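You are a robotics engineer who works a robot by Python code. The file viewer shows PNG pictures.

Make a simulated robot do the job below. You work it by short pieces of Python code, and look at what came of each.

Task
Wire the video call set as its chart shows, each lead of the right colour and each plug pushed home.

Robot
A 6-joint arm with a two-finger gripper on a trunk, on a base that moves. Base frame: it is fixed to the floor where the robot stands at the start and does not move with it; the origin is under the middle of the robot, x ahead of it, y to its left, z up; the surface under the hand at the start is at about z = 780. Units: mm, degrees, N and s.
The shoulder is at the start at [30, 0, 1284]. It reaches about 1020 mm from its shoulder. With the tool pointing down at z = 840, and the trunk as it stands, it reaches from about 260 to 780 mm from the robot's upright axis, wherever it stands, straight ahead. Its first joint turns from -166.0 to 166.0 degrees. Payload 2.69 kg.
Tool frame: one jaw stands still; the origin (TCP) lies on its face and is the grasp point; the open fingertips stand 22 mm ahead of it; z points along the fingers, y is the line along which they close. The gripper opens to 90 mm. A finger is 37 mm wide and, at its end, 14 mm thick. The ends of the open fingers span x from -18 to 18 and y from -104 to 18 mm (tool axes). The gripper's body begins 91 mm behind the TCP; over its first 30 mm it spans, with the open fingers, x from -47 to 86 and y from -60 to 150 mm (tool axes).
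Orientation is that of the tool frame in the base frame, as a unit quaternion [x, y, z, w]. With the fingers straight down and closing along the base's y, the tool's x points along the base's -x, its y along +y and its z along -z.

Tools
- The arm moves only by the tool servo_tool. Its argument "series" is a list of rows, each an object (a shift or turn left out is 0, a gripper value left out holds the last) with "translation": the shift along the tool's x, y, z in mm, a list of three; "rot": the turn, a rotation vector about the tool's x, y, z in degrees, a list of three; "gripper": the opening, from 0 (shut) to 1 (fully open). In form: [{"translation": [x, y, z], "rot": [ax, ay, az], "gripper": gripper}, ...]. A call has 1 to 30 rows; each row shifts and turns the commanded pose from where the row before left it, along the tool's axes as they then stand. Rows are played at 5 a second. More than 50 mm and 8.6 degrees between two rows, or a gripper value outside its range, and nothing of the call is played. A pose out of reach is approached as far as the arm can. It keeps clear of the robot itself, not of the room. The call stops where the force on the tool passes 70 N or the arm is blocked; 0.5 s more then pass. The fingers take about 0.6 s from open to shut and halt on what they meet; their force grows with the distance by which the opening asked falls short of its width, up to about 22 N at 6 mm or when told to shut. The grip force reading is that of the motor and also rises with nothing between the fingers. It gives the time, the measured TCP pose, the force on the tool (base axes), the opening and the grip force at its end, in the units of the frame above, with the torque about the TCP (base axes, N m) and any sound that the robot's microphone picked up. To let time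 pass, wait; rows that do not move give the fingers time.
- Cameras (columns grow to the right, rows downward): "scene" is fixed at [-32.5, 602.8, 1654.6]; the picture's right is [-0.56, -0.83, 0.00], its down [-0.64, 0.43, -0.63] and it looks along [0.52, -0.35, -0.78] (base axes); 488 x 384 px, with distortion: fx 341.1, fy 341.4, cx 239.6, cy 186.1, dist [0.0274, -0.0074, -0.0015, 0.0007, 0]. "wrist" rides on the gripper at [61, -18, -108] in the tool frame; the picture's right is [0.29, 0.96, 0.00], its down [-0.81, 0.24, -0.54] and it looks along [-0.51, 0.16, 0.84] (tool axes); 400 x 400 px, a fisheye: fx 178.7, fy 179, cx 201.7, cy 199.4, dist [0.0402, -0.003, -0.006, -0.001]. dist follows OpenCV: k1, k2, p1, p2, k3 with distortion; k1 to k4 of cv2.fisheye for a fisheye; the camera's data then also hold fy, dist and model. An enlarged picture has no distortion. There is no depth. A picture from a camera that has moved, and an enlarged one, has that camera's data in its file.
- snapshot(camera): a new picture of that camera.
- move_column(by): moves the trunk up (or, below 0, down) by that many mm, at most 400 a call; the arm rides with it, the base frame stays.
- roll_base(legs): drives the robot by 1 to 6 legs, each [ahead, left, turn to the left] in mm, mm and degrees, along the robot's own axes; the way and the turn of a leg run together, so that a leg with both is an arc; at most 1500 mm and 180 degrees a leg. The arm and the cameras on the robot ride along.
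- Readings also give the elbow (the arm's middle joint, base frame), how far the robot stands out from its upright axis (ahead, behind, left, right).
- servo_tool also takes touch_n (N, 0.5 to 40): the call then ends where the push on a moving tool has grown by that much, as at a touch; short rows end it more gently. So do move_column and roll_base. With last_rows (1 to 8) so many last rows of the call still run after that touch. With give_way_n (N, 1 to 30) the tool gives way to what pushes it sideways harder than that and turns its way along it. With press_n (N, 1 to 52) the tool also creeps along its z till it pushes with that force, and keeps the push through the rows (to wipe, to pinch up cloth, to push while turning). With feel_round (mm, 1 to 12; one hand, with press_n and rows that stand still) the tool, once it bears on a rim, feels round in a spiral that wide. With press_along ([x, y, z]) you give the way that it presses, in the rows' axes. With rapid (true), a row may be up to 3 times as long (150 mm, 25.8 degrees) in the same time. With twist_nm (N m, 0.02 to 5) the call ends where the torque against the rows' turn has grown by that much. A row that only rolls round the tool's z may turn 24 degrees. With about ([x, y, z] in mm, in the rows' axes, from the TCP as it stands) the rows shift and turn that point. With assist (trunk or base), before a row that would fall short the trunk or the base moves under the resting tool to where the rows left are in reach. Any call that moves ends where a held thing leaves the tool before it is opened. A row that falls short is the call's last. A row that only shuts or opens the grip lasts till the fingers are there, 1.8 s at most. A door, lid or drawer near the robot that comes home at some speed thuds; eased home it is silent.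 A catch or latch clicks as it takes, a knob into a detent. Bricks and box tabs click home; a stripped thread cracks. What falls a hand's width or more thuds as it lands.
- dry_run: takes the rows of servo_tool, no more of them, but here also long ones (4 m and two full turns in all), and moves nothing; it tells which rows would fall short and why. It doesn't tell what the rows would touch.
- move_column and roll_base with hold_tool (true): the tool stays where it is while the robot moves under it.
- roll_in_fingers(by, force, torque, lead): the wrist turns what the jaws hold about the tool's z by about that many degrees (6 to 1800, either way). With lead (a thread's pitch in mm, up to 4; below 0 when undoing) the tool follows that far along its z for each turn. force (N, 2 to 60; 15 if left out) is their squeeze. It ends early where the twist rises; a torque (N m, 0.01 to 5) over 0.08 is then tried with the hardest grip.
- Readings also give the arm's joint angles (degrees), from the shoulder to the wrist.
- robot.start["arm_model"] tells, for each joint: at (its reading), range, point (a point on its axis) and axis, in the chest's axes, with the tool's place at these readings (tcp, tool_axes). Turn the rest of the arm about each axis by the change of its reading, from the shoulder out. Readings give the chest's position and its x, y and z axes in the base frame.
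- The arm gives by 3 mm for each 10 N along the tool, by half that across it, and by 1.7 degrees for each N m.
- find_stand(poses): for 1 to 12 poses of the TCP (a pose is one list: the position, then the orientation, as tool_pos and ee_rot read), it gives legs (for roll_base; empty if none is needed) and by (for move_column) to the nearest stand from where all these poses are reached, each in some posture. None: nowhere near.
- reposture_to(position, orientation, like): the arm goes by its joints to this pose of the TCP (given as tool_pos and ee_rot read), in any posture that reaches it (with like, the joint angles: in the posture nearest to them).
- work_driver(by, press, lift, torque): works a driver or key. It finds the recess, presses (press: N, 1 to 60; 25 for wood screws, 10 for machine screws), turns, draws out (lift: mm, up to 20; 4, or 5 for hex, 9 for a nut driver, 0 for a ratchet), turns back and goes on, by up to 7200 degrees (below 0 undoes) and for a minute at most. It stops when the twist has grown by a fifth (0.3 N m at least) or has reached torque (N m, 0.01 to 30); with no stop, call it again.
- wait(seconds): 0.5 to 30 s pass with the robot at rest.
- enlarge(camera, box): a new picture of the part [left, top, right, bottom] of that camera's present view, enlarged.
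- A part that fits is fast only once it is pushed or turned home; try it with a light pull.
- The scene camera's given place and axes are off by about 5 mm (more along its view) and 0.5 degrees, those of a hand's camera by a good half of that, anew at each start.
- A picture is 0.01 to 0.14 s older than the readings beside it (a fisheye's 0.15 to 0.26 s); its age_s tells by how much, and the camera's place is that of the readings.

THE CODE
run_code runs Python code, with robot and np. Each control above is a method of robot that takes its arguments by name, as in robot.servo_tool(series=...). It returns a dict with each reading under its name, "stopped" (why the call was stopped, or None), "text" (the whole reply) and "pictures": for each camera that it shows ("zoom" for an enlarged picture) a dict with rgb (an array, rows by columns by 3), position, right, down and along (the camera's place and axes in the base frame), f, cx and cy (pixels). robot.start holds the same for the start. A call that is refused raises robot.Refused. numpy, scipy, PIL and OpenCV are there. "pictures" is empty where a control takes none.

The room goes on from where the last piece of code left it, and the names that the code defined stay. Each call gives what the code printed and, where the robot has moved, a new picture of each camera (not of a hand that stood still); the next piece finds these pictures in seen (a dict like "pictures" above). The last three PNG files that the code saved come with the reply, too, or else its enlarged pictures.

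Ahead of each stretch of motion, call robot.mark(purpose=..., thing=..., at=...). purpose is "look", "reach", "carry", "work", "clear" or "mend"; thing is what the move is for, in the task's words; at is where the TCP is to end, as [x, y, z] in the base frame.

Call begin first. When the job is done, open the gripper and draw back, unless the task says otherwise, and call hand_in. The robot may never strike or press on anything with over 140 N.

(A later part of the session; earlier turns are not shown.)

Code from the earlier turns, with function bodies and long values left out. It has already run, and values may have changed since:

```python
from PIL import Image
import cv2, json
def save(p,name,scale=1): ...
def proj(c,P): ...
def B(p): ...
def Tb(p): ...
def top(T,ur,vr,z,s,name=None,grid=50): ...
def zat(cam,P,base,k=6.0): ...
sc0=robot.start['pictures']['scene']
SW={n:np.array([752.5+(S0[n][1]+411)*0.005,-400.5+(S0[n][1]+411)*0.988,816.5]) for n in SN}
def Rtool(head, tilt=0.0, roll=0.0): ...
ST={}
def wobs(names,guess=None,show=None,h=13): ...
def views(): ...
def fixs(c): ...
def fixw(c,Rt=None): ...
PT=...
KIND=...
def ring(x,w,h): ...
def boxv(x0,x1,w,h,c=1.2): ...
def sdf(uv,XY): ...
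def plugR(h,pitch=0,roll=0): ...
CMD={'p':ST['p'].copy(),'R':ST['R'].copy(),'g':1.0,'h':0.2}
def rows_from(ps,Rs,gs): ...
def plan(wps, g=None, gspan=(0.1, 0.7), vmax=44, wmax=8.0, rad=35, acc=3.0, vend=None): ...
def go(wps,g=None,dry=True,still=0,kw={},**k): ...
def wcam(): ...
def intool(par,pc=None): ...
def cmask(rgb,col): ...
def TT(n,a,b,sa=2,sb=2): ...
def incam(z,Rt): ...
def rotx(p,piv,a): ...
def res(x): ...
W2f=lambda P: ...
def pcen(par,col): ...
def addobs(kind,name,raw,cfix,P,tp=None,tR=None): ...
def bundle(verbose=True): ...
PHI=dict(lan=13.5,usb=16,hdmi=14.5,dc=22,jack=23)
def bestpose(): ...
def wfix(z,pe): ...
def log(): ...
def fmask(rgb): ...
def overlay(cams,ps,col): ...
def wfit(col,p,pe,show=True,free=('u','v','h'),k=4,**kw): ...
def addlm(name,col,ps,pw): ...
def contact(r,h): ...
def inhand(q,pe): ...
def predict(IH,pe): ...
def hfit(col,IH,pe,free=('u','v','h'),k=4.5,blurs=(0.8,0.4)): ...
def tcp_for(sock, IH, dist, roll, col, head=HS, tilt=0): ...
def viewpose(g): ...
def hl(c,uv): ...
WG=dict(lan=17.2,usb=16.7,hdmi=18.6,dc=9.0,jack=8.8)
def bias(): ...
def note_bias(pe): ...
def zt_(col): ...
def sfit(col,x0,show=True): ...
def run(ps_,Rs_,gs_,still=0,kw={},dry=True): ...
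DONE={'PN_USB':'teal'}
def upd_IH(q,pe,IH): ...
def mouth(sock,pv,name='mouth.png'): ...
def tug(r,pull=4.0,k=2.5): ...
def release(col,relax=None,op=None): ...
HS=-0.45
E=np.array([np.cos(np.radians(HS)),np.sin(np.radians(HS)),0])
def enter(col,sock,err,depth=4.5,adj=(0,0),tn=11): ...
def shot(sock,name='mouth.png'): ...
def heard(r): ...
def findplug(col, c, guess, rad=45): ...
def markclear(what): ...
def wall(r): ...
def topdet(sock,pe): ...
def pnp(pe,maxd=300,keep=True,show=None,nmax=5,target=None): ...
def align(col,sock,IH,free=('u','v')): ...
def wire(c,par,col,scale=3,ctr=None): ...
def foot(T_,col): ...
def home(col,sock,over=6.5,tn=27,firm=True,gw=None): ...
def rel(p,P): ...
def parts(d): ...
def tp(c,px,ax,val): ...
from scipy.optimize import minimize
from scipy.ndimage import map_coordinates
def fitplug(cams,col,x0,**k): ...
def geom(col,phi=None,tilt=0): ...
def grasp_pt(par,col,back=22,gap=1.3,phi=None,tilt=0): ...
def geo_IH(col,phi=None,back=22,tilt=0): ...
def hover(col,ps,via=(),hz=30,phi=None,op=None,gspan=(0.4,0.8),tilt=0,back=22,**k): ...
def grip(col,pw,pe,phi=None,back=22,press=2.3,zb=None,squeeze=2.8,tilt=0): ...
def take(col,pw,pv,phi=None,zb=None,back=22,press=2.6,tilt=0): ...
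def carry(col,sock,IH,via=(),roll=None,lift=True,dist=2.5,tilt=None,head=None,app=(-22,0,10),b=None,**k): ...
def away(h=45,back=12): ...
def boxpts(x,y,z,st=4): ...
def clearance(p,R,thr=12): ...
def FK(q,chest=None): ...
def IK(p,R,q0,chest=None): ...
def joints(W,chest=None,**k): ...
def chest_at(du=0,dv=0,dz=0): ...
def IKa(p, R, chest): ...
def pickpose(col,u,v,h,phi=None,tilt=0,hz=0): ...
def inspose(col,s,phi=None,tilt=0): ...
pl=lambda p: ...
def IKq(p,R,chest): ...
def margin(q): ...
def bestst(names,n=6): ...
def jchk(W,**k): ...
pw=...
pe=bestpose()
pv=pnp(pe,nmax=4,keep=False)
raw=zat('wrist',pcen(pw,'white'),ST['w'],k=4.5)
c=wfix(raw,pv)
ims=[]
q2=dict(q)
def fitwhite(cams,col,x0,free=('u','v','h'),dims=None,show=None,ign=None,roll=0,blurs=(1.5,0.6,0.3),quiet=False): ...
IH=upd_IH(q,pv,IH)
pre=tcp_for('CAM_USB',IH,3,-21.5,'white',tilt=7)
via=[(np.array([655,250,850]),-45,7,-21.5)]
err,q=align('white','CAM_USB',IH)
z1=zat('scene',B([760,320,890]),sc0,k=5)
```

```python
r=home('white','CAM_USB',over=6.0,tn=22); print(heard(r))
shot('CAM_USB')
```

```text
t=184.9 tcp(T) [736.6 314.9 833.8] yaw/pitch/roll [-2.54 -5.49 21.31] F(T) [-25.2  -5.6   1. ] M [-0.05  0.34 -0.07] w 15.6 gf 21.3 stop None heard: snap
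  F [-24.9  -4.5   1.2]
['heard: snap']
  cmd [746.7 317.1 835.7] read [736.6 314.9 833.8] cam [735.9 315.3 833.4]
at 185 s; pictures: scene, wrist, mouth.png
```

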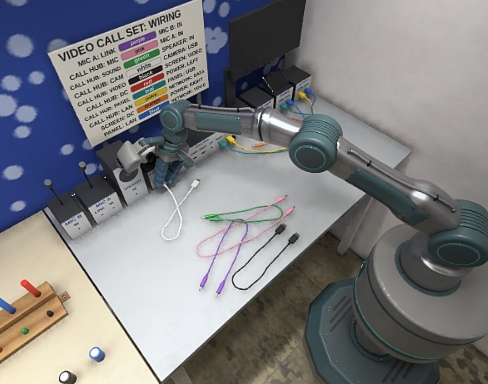

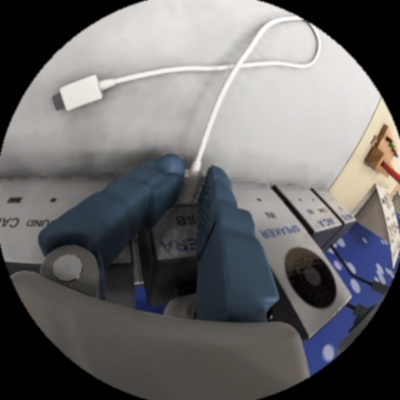

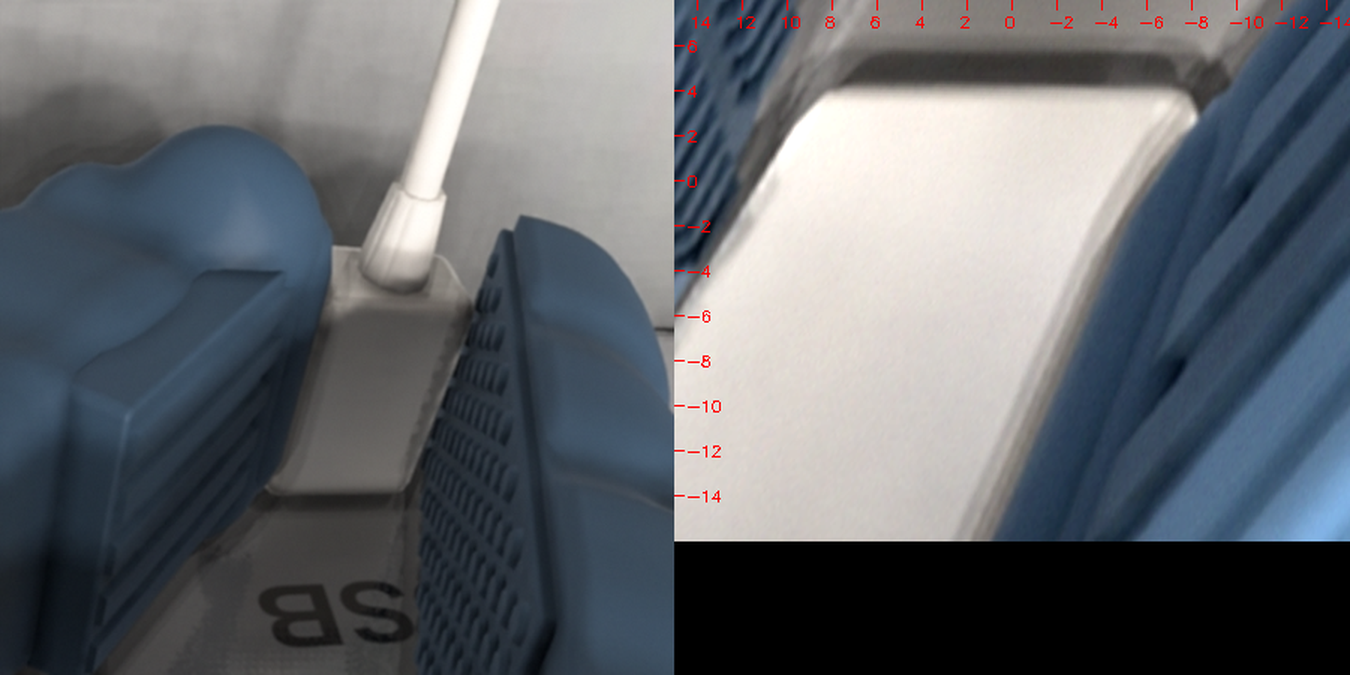

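```python
r=tug(r,k=3.9)
raw=zat('scene',B([668,215,788]),sc0,k=6); c=fixs(raw); top([c],(600,760),(140,300),788,5,'top.png',grid=20)
shot('CAM_USB')
```

```text
t=186.0 tcp(T) [736.3 314.8 833.4] yaw/pitch/roll [-2.62 -6.43 21.62] F(T) [-3.1 -2.4 -0.8] M [-0.01  0.05  0.05] w 15.6 gf 21.5 stop None
  pull [-4.1 -1.2 -0.2] back 7.4
  cmd [739.3 317.2 835.7] read [736.3 314.8 833.4] cam [735.5 314.8 832. ]
at 186 s; pictures: scene, wrist, top.png, mouth.png
```

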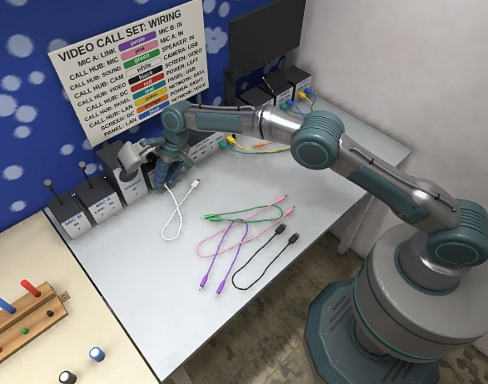

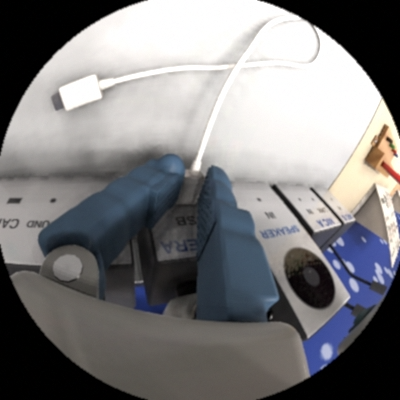

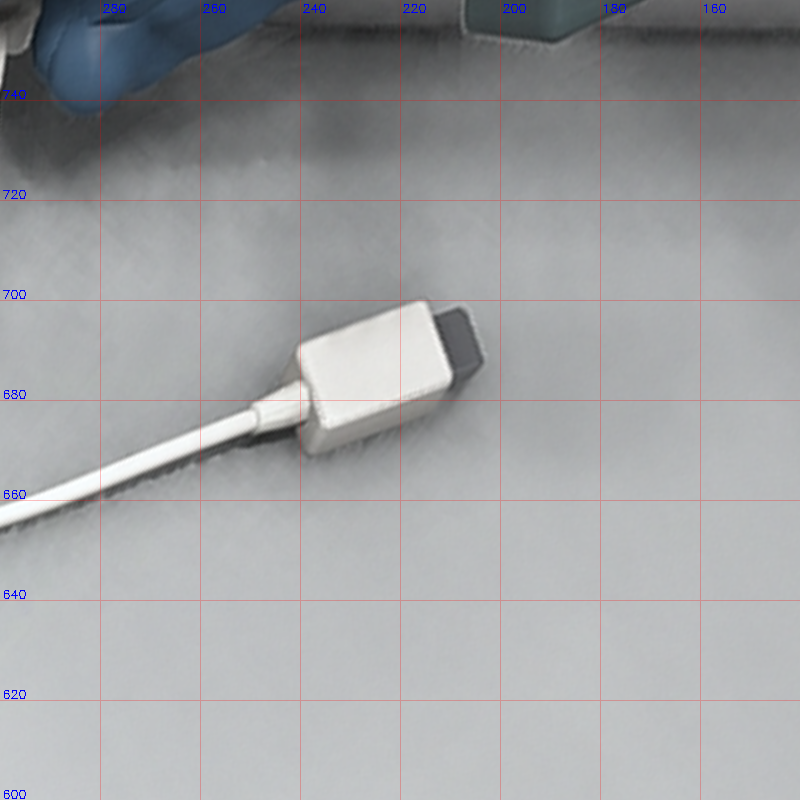

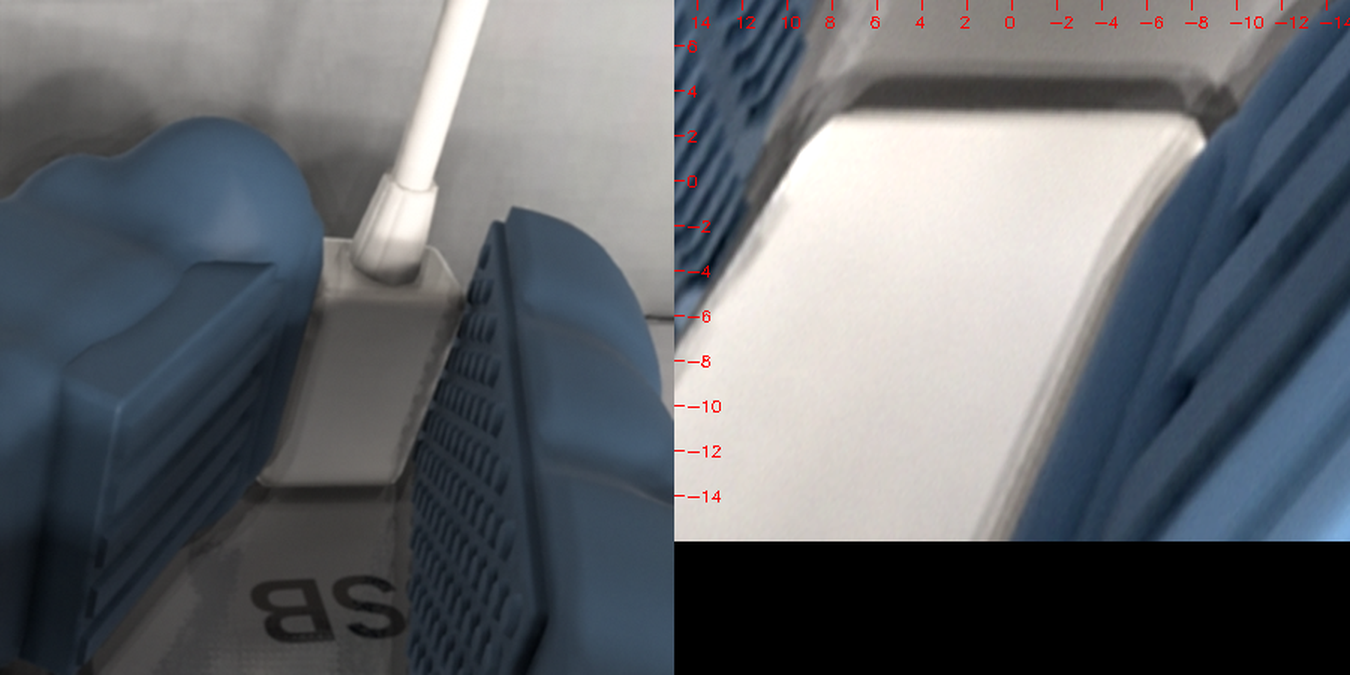

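```python
c_=Tb(CMD['p']); r=run([B(c_-E*2),B(c_-E*3.1)],[CMD['R']]*2,[None]*2,still=2,dry=False); F=Tb(r['mean force']); print(F.round(1)); ST['pull']=F[0]
ps=sfit('white',[688.5,214,-70]); save({'rgb':ps['im']},'b.png',1.2)
if F[0]>3:
    DONE['CAM_USB']='white'
    markclear('white plug'); r=release('white',relax=F[0]/2.8)
    robot.mark(purpose='reach',thing='second white plug',at=[float(x) for x in B(grasp_pt(ps,'white'))])
    via=away(35,28)
    T_=grasp_pt(ps,'white')+bias(); jchk(via+[(T_+[0,0,52],ps['h'],0,-18),(T_+[0,0,30],ps['h'],0,-18)])
```

```text
t=186.9 tcp(T) [735.3 315.  833.2] yaw/pitch/roll [-2.79 -6.76 21.75] F(T) [ 5.7 -0.4 -1.3] M [ 0.01 -0.05  0.05] w 15.6 gf 22.1 stop None
[ 5.8  0.6 -0.9]
white {'u': 689.06, 'v': 213.67, 'h': -70.92, 'rms': 0.48}
t=187.8 tcp(T) [735.5 317.1 833.7] yaw/pitch/roll [-2.73 -6.51 21.29] F(T) [ 0.9 -0.3 -0.3] M [-0.03  0.    0.01] w 21.5 gf 0.1 stop None
rows 13 min [-25.  44.  41.  -3.  45.  19.] max [-24.  61.  72.  19.  64.  98.] step [0. 6. 9. 3. 4. 9.]
at 188 s; pictures: scene, wrist, b.png
```

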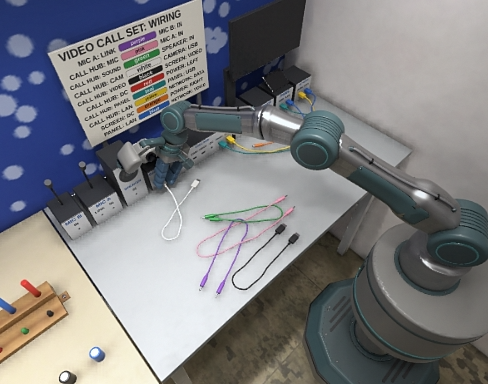

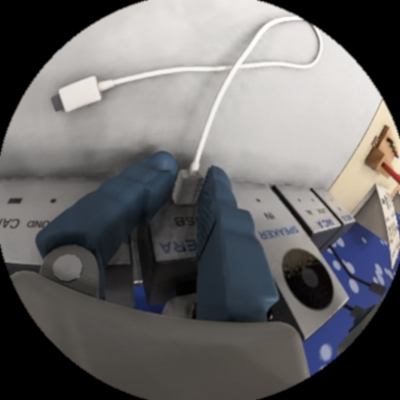

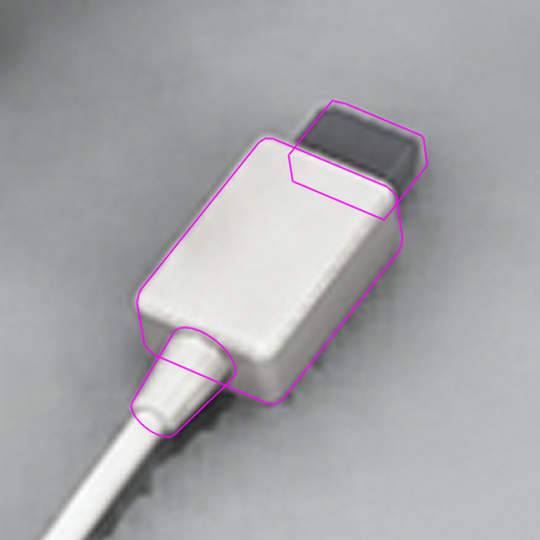

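```python
gp=grasp_pt(ps,'white'); R_=Rtool(ps['h'],0,-18); print(gp,clearance(gp,R_,25)); print(clearance(grasp_pt(ps,'white',phi=20),Rtool(ps['h'],0,-20),25))
if min([x[2] for x in clearance(gp,R_,25) if x[1]!='table']+[25])>4:
    pw=hover('white',ps,via=via)
    pv=pnp(ST['pe'],nmax=4,keep=False); pw=wfit('white',pw,pv); save({'rgb':pw['im']},'fit.png',1.5)
    print((Tb(CMD['p'])-Tb(pv)).round(1))
    z1=zat('scene',B([760,300,890]),sc0,k=5); save(z1,'a.png',2)
```

```text
[688.10915098 236.62375118 801.65971787] [('fixed', 'table', -0.5), ('white', 'cube', 0.6), ('white', 'lens', 9.9)]
[('fixed', 'table', -0.5), ('white', 'cube', 5.0), ('white', 'lens', 14.2)]
at 188 s; pictures: none, as the robot has not moved
```

```python
TW=dict(phi=20,tilt=0,back=22.5)
pw=hover('white',ps,via=via,**TW)
pv=pnp(ST['pe'],nmax=4,keep=False); pw=wfit('white',pw,pv); save({'rgb':pw['im']},'fit.png',1.5)
print((Tb(CMD['p'])-Tb(pv)).round(1))
z1=zat('scene',B([760,300,890]),sc0,k=5); save(z1,'a.png',2)
```

```text
t=190.9 tcp(T) [687.4 235.8 831.1] yaw/pitch/roll [-7.101e+01 -6.000e-02  1.995e+01] F(T) [-0.2 -0.3  0.5] M [0.01 0.01 0.03] w 21.5 gf 0.1 stop None
  bias [4.5 2.1 2.4] mean [4.2 1.6 1.5]
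white {'u': 687.87, 'v': 212.39, 'h': -69.98, 'rms': 0.42}
  pnp ['H_MIC', 'SPK_IN', 'H_VIDEO', 'H_DC'] shift [ 2.32  0.6  -0.41] rot [ 0.03 -0.05 -0.04] cost 7.3
white {'u': 689.94, 'v': 213.16, 'h': -70.08, 'rms': 0.42}
[2.  1.2 2.3]
at 191 s; pictures: scene, wrist, fit.png, a.png
```

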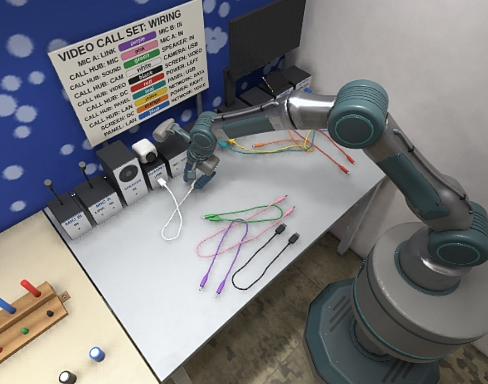

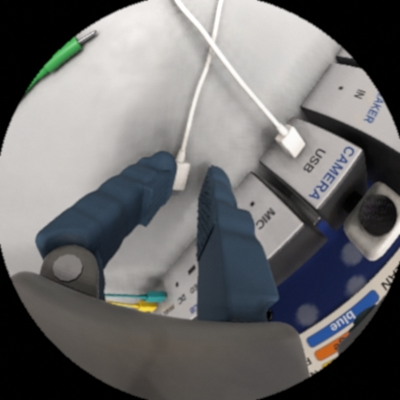

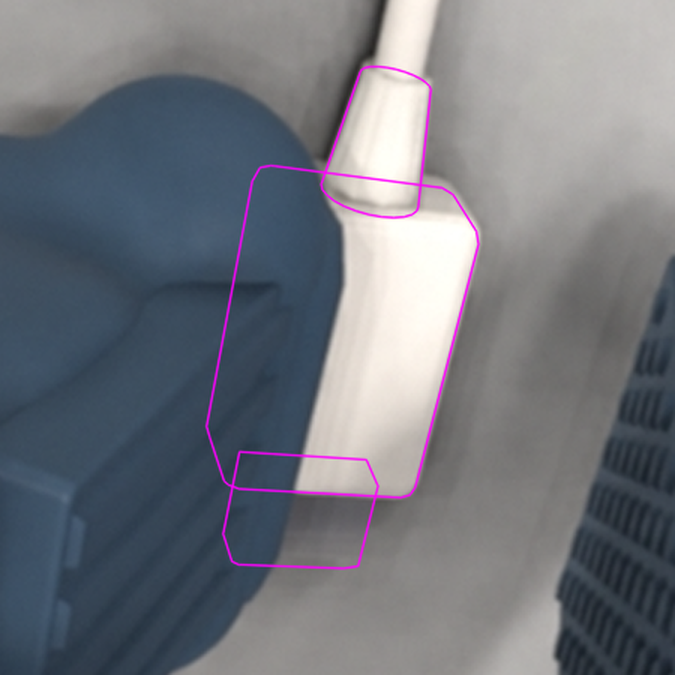

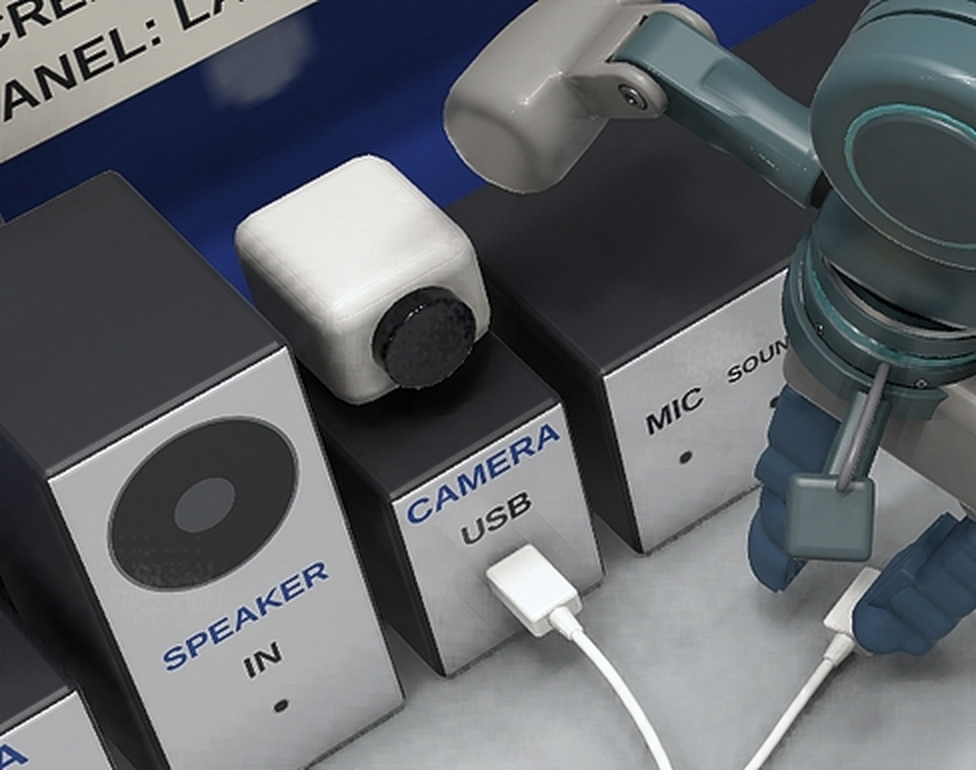

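```python
IH=take('white',pw,pv,zb=2.3,**TW)
r=ST['r']
if 15<r['width']<17.8 and r['finger_force']>5:
    pre=tcp_for('H_CAM',IH,3,-20,'white'); robot.mark(purpose='carry',thing='white plug to CALL HUB CAM',at=[float(x) for x in B(pre)])
    r=carry('white','H_CAM',IH,via=[(np.array([684,215,842]),-50,0,-20)],b=(4.0,1.6,2.3),dist=2.5,app=(-18,0,10))
    err,q=align('white','H_CAM',IH)
```

```text
t=192.5 tcp(T) [685.5 235.3 803.3] yaw/pitch/roll [-69.78  -0.21  19.38] F(T) [-4.5 -1.1  5.8] M [-0.05  0.24 -0.02] w 17.9 gf 0.1 stop None
  F fwd/left/up [ 0.2 -3.9  6.9] contact fwd -5.1 left -23.6
  contact at cmd z 803.1, zb 1.8
t=193.5 tcp(T) [687.1 235.5 803.3] yaw/pitch/roll [-69.84  -0.21  20.05] F(T) [-0.5 -0.2  6.7] M [-0.01  0.   -0.02] w 16.9 gf 11.7 stop None
  geometric [-22.5   -9.39  12.26]
white {'u': 690.54, 'v': 212.28, 'rms': 0.73}
  predicted {'u': 690.44, 'v': 212.66, 'z': 788.06, 'h': -69.84, 'pitch': -0.21, 'roll': 0.35}
  in hand [-22.89  -9.43  12.25]
t=196.4 tcp(T) [723.4 173.  831.9] yaw/pitch/roll [-0.26 -0.08 19.75] F(T) [0.6 0.2 0.2] M [-0.03  0.   -0.04] w 16.9 gf 11.2 stop None
  bias [2.7 1.7 1.8] mean [4.1 1.8 2. ]
  pnp ['H_CAM'] shift [0.25 0.19 0.3 ] rot [ 0.01 -0.01  0.  ] cost 0.2
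white {'u': 745.75, 'v': 167.8, 'rms': 0.5}
  predicted {'u': 746.14, 'v': 168.04, 'z': 816.86, 'h': -0.26, 'pitch': -0.08, 'roll': 0.05}
  socket - nose [ 1.23  0.08 -0.88]
at 197 s; pictures: scene, wrist, fit.png, align.png
```

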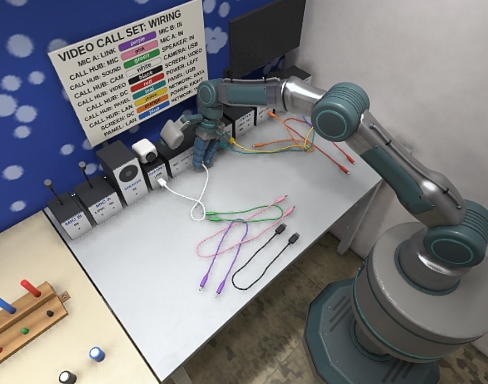

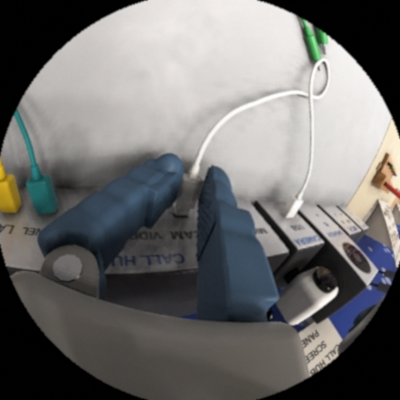

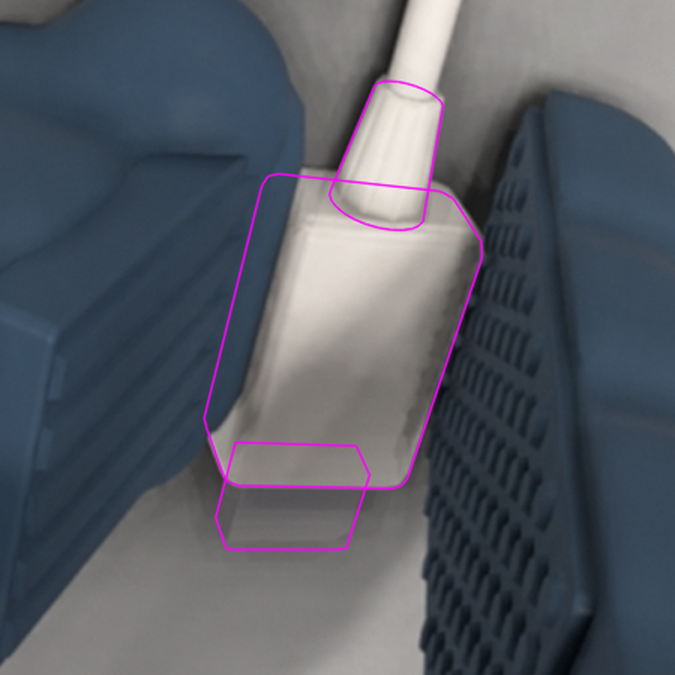

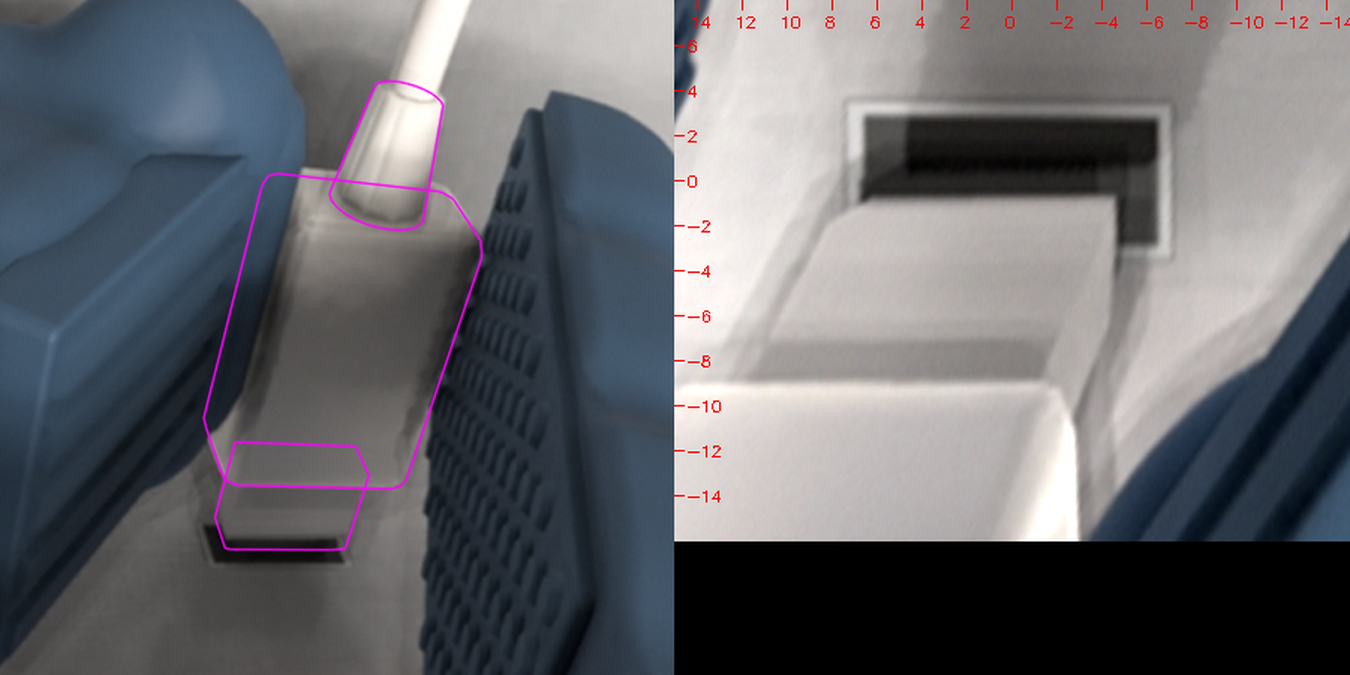

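```python
def finish(col,sock,err,adj=(0,0),depth=5.5,over=6.5,k=2.8,gw=None,lim=9.5):
    robot.mark(purpose='work',thing='%s plug into %s'%(col,sock),at=[float(x) for x in B(Tb(CMD['p'])+E*(err[0]+PT[KIND[col]]['tl']))])
    r=enter(col,sock,err,depth=depth,adj=adj)
    F=Tb(r.get('mean force') or r['wrist_force'])
    if r['stopped'] or -F[0]>lim: print('not entering freely'); shot(sock); return False
    L,d=ST['line']; ST['line']=(L+[0,np.clip(F[1]/6,-0.7,0.7),np.clip(F[2]/4,-0.9,0.9)],d)
    r=home(col,sock,over=over,gw=gw,tn=24)
    if not heard(r): print('no snap'); shot(sock); return False
    r=tug(r,k=k,pull=4.5); shot(sock)
    return True
ok=finish('white','H_CAM',err,adj=(-0.3,0.55))
```

```text
t=198.1 tcp(T) [729.2 173.5 831.9] yaw/pitch/roll [-0.09  0.23 19.89] F(T) [-7.   0.5  1.3] M [-0.02  0.09 -0.03] w 16.9 gf 10.9 stop None
  F [-6.   0.7  1.3]
t=199.9 tcp(T) [734.1 171.4 833. ] yaw/pitch/roll [-0.13  0.68 20.15] F(T) [-21.7  -0.3   1.8] M [-0.01  0.25 -0.1 ] w 16.4 gf 21.9 stop None heard: snap
  F [-21.7  -1.1   2.2]
t=201.0 tcp(T) [733.7 171.4 832.6] yaw/pitch/roll [-0.06 -0.27 20.19] F(T) [ 3.8  3.3 -1.5] M [ 0.07 -0.    0.07] w 16.4 gf 22.4 stop None
  pull [ 3.   2.4 -0.8] back 9.4
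  cmd [734.  174.2 833. ] read [733.7 171.4 832.6] cam [734.9 172.8 830.2]
at 201 s; pictures: scene, wrist, mouth.png
```

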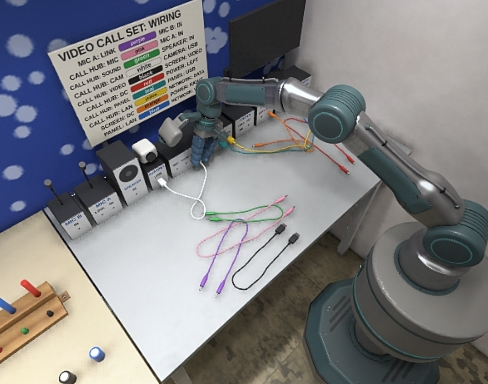

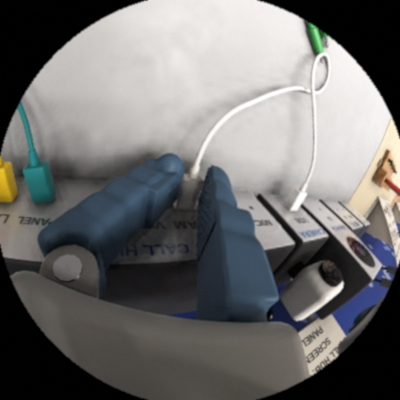

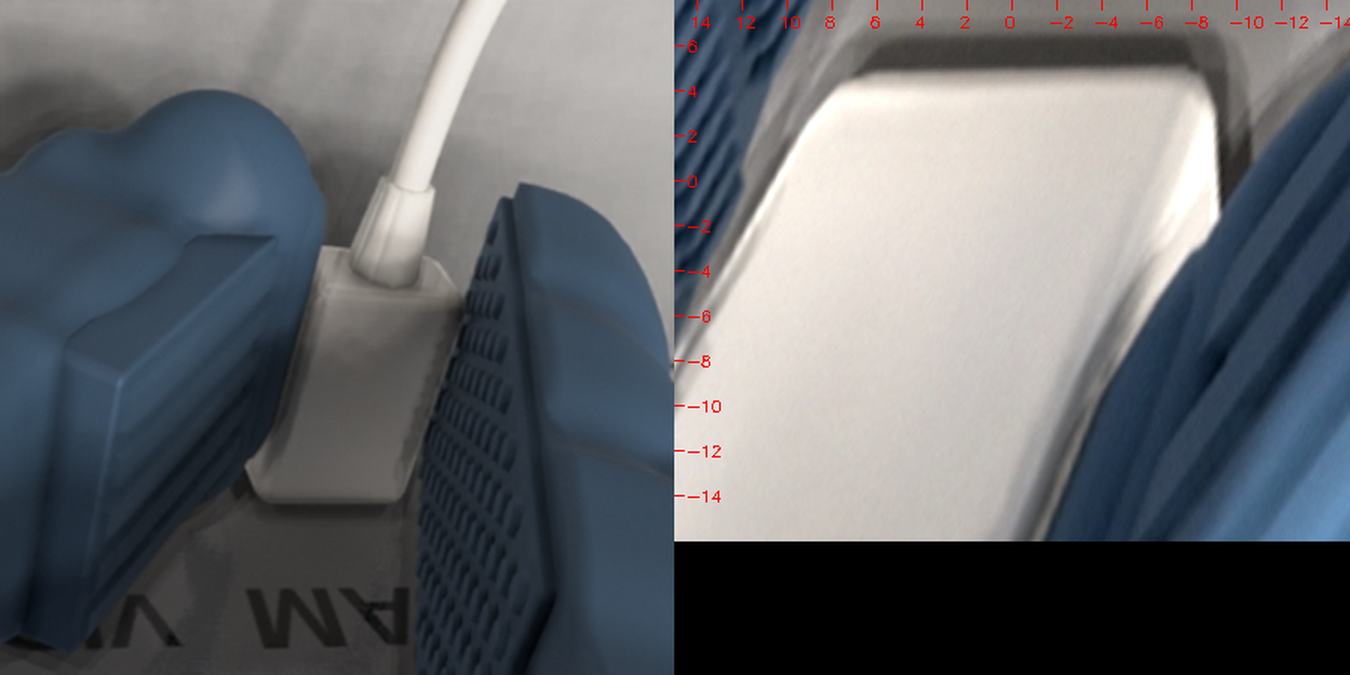

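```python
DONE['H_CAM']='white'
ps=sfit('black',[330,133,-85]); ps2=sfit('black',[377,137,-85]); Image.fromarray(np.hstack([ps['im'],ps2['im']])).save('b.png')
TW=dict(phi=16.5,tilt=0,back=22.5)
T_=grasp_pt(ps,'black',**TW)+bias()
via=away(40,20)+[(np.array([520,160,885]),-42,0,-18)]
jchk(via+[(T_+[0,0,52],ps['h'],0,-16.5),(T_+[0,0,30],ps['h'],0,-16.5),(T_,ps['h'],0,-16.5)])
```

```text
black {'u': 329.23, 'v': 132.6, 'h': -83.79, 'rms': 0.17}
black {'u': 377.44, 'v': 136.17, 'h': -83.31, 'rms': 0.18}
rows 15 min [-42.   4.  50. -30.  20.   7.] max [-13.  56. 139.  21.  70. 153.] step [ 5.  8. 14.  8.  8. 18.]
   15 [339. 158. 804. -84.   0. -16.] [('fixed', 'table', -0.4)]
at 201 s; pictures: b.png
```

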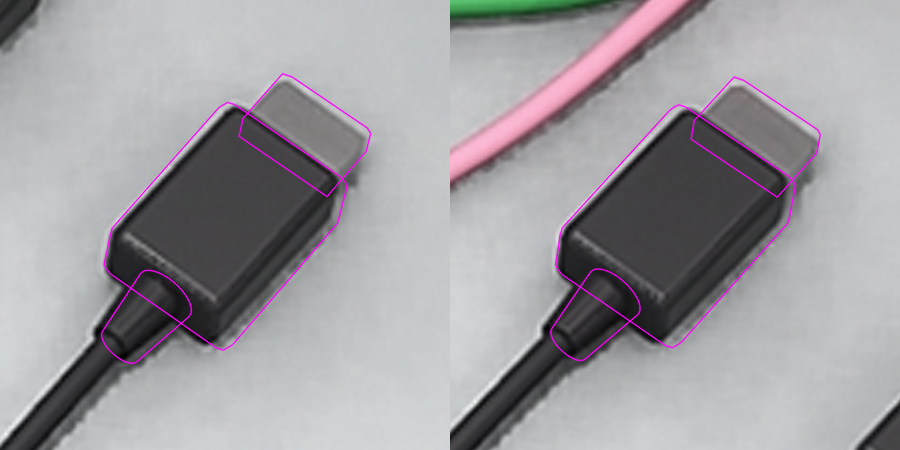

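```python
q=fitplug([ps['c']],'black',[ps['u'],ps['v'],ps['z'],ps['h']],free=('u','v','h','W','L'),show=True)
qt=fitplug([ps2['c']],'black',[ps2['u'],ps2['v'],ps2['z'],ps2['h']],free=('u','v','h','W','L'),show=True)
PT['hdmi']['W']=18.0; WG['hdmi']=16.7; PHI['hdmi']=18
ps=sfit('black',[330,133,-84]); ps2=sfit('black',[377,137,-84])
TW=dict(phi=18.5,tilt=0,back=22.5)
markclear('white plug'); r=release('white',relax=1.0)
robot.mark(purpose='reach',thing='black plug',at=[float(x) for x in B(grasp_pt(ps,'black',**TW))])
via=away(40,20)+[(np.array([520,160,885]),-42,0,-19)]
pw=hover('black',ps,via=via,op=24.6,**TW); pv=ST['pe']
save({'rgb':pw['im']},'fit.png',1.5)
z1=zat('scene',B(SW['H_CAM']+[-15,0,0]),sc0,k=8); save(z1,'a.png',1.5)
```

```text
black {'u': 328.95, 'v': 132.29, 'h': -85.04, 'L': 28.28, 'W': 18.49, 'rms': 0.11}
black {'u': 377.09, 'v': 135.85, 'h': -85.06, 'L': 28.22, 'W': 18.13, 'rms': 0.1}
black {'u': 328.87, 'v': 132.64, 'h': -85.6, 'rms': 0.14}
black {'u': 376.99, 'v': 136.18, 'h': -85.49, 'rms': 0.12}
t=201.8 tcp(T) [731.2 172.6 833.5] yaw/pitch/roll [-0.11  0.12 19.88] F(T) [0.6 0.5 1.2] M [ 0.    0.   -0.01] w 22.4 gf 0.1 stop None
t=205.3 tcp(T) [334.1 155.  831. ] yaw/pitch/roll [-8.543e+01 -5.000e-02  1.868e+01] F(T) [ 0.8  0.3 -0.8] M [ 0.01 -0.   -0.04] w 22.4 gf 0.1 stop None
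  bias [3.3 2.4 3.4] mean [3.7 2.1 2.5]
black {'u': 328.82, 'v': 130.44, 'h': -86.23, 'rms': 0.21}
at 205 s; pictures: scene, wrist, fit.png, a.png
```

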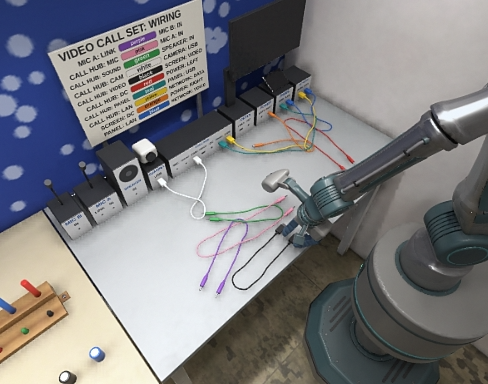

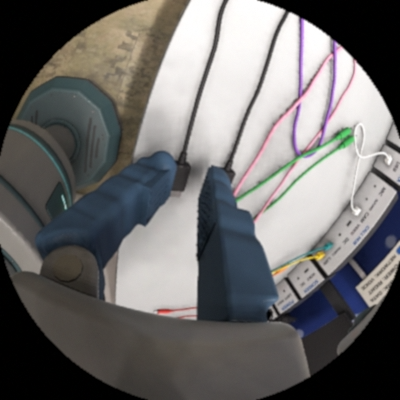

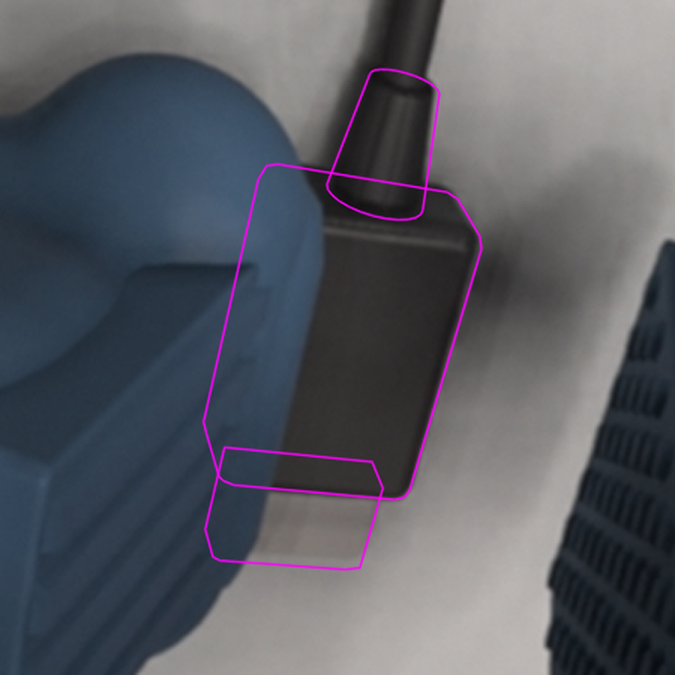

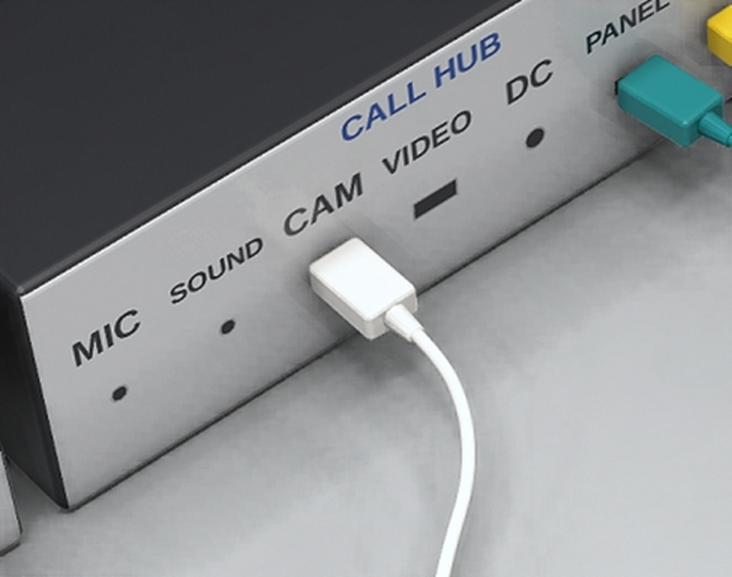

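```python
pw['h']=-85.6; TW['back']=23.5
IH=take('black',pw,pv,zb=3.0,**TW)
z1=zat('scene',B(SW['H_PANEL']+[-10,-12,0]),sc0,k=14); save(z1,'a.png',2)
```

```text
t=207.0 tcp(T) [330.1 153.  803. ] yaw/pitch/roll [-8.536e+01 -8.000e-02  1.810e+01] F(T) [-4.6 -1.4 11.6] M [-0.03  0.39  0.04] w 18.2 gf 0.1 stop None
  F fwd/left/up [-0.6 -5.5 12.6] contact fwd 1.1 left -21.8
  contact at cmd z 805.8, zb 4.2
t=208.0 tcp(T) [332.3 153.3 801.1] yaw/pitch/roll [-85.46  -0.26  18.41] F(T) [-3.8 -0.5  9.8] M [-0.01  0.05  0.02] w 16.8 gf 11.8 stop None
  geometric [-23.5   -9.34  12.65]
black {'u': 328.78, 'v': 130.32, 'rms': 0.2}
  predicted {'u': 329.31, 'v': 129.69, 'z': 786.75, 'h': -85.46, 'pitch': -0.26, 'roll': 0.21}
  in hand [-22.83  -9.8   12.5 ]
at 208 s; pictures: scene, wrist, fit.png, a.png
```

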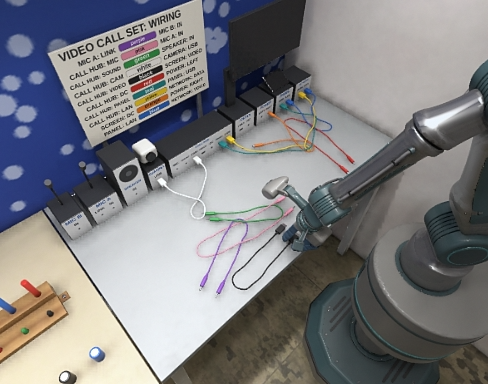

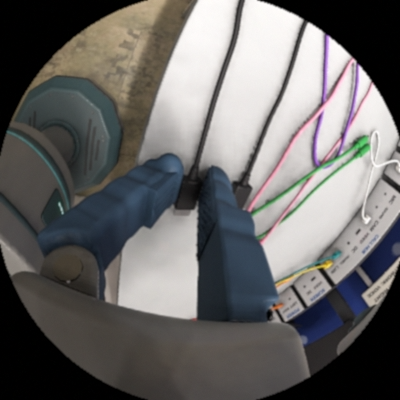

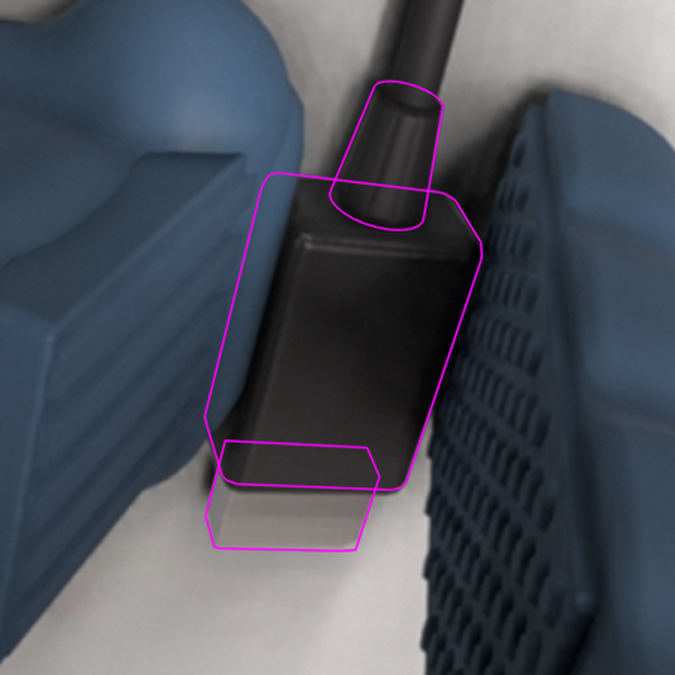

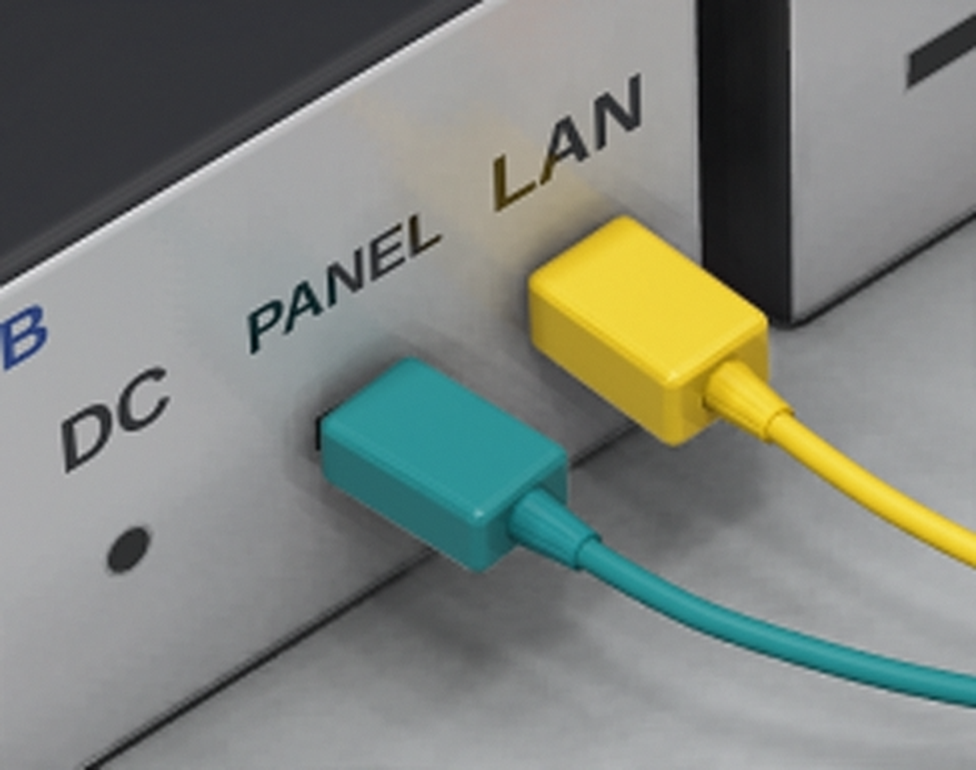

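```python
def seat(socks=None,name='seat.png'):
    ims=[]; out={}
    for s_ in socks or DONE:
        col=DONE[s_]; raw=zat('scene',B(SW[s_]+[-14,0,0]),sc0,k=8); c=fixs(raw); P=SW[s_]
        try:
            q=fitplug([c],col,[P[0]-1,P[1],P[2],HS],free=('u','v'),show=True,quiet=True)
            print('%-9s %-7s out by %.1f  dv %.1f  rms %.2f'%(s_,col,P[0]-q['u'],q['v']-P[1],q['rms'])); out[s_]=P[0]-q['u']
        except Exception as e: print(s_,e); q=dict(u=P[0],v=P[1])
        im=overlay([c],[p@plugR(HS).T+B(P) for p in parts(PT[KIND[col]])],col); cv2.putText(im,s_,(5,20),0,0.7,(255,0,0),2); ims.append(im[50:400,50:400] if False else im)
    while len(ims)%4: ims.append(np.zeros_like(ims[0]))
    Image.fromarray(np.vstack([np.hstack(ims[i:i+4]) for i in range(0,len(ims),4)])).save(name); return out
seat();
```

```text
PN_USB    teal    out by 0.5  dv -0.8  rms 0.07
H_PANEL   teal    out by 1.2  dv -2.3  rms 0.17
H_LAN     yellow  out by 0.2  dv -0.6  rms 0.08
N_DATA    yellow  out by 0.4  dv 0.4  rms 0.08
N_VOICE   blue    out by 0.4  dv 0.6  rms 0.12
PN_LAN    blue    out by 0.3  dv -0.1  rms 0.09
P_RIGHT   orange  out by 0.2  dv -1.4  rms 0.13
CAM_USB   white   out by 0.3  dv 0.5  rms 0.51
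H_CAM     white   out by -0.0  dv 0.2  rms 0.48
at 208 s; pictures: seat.png
```

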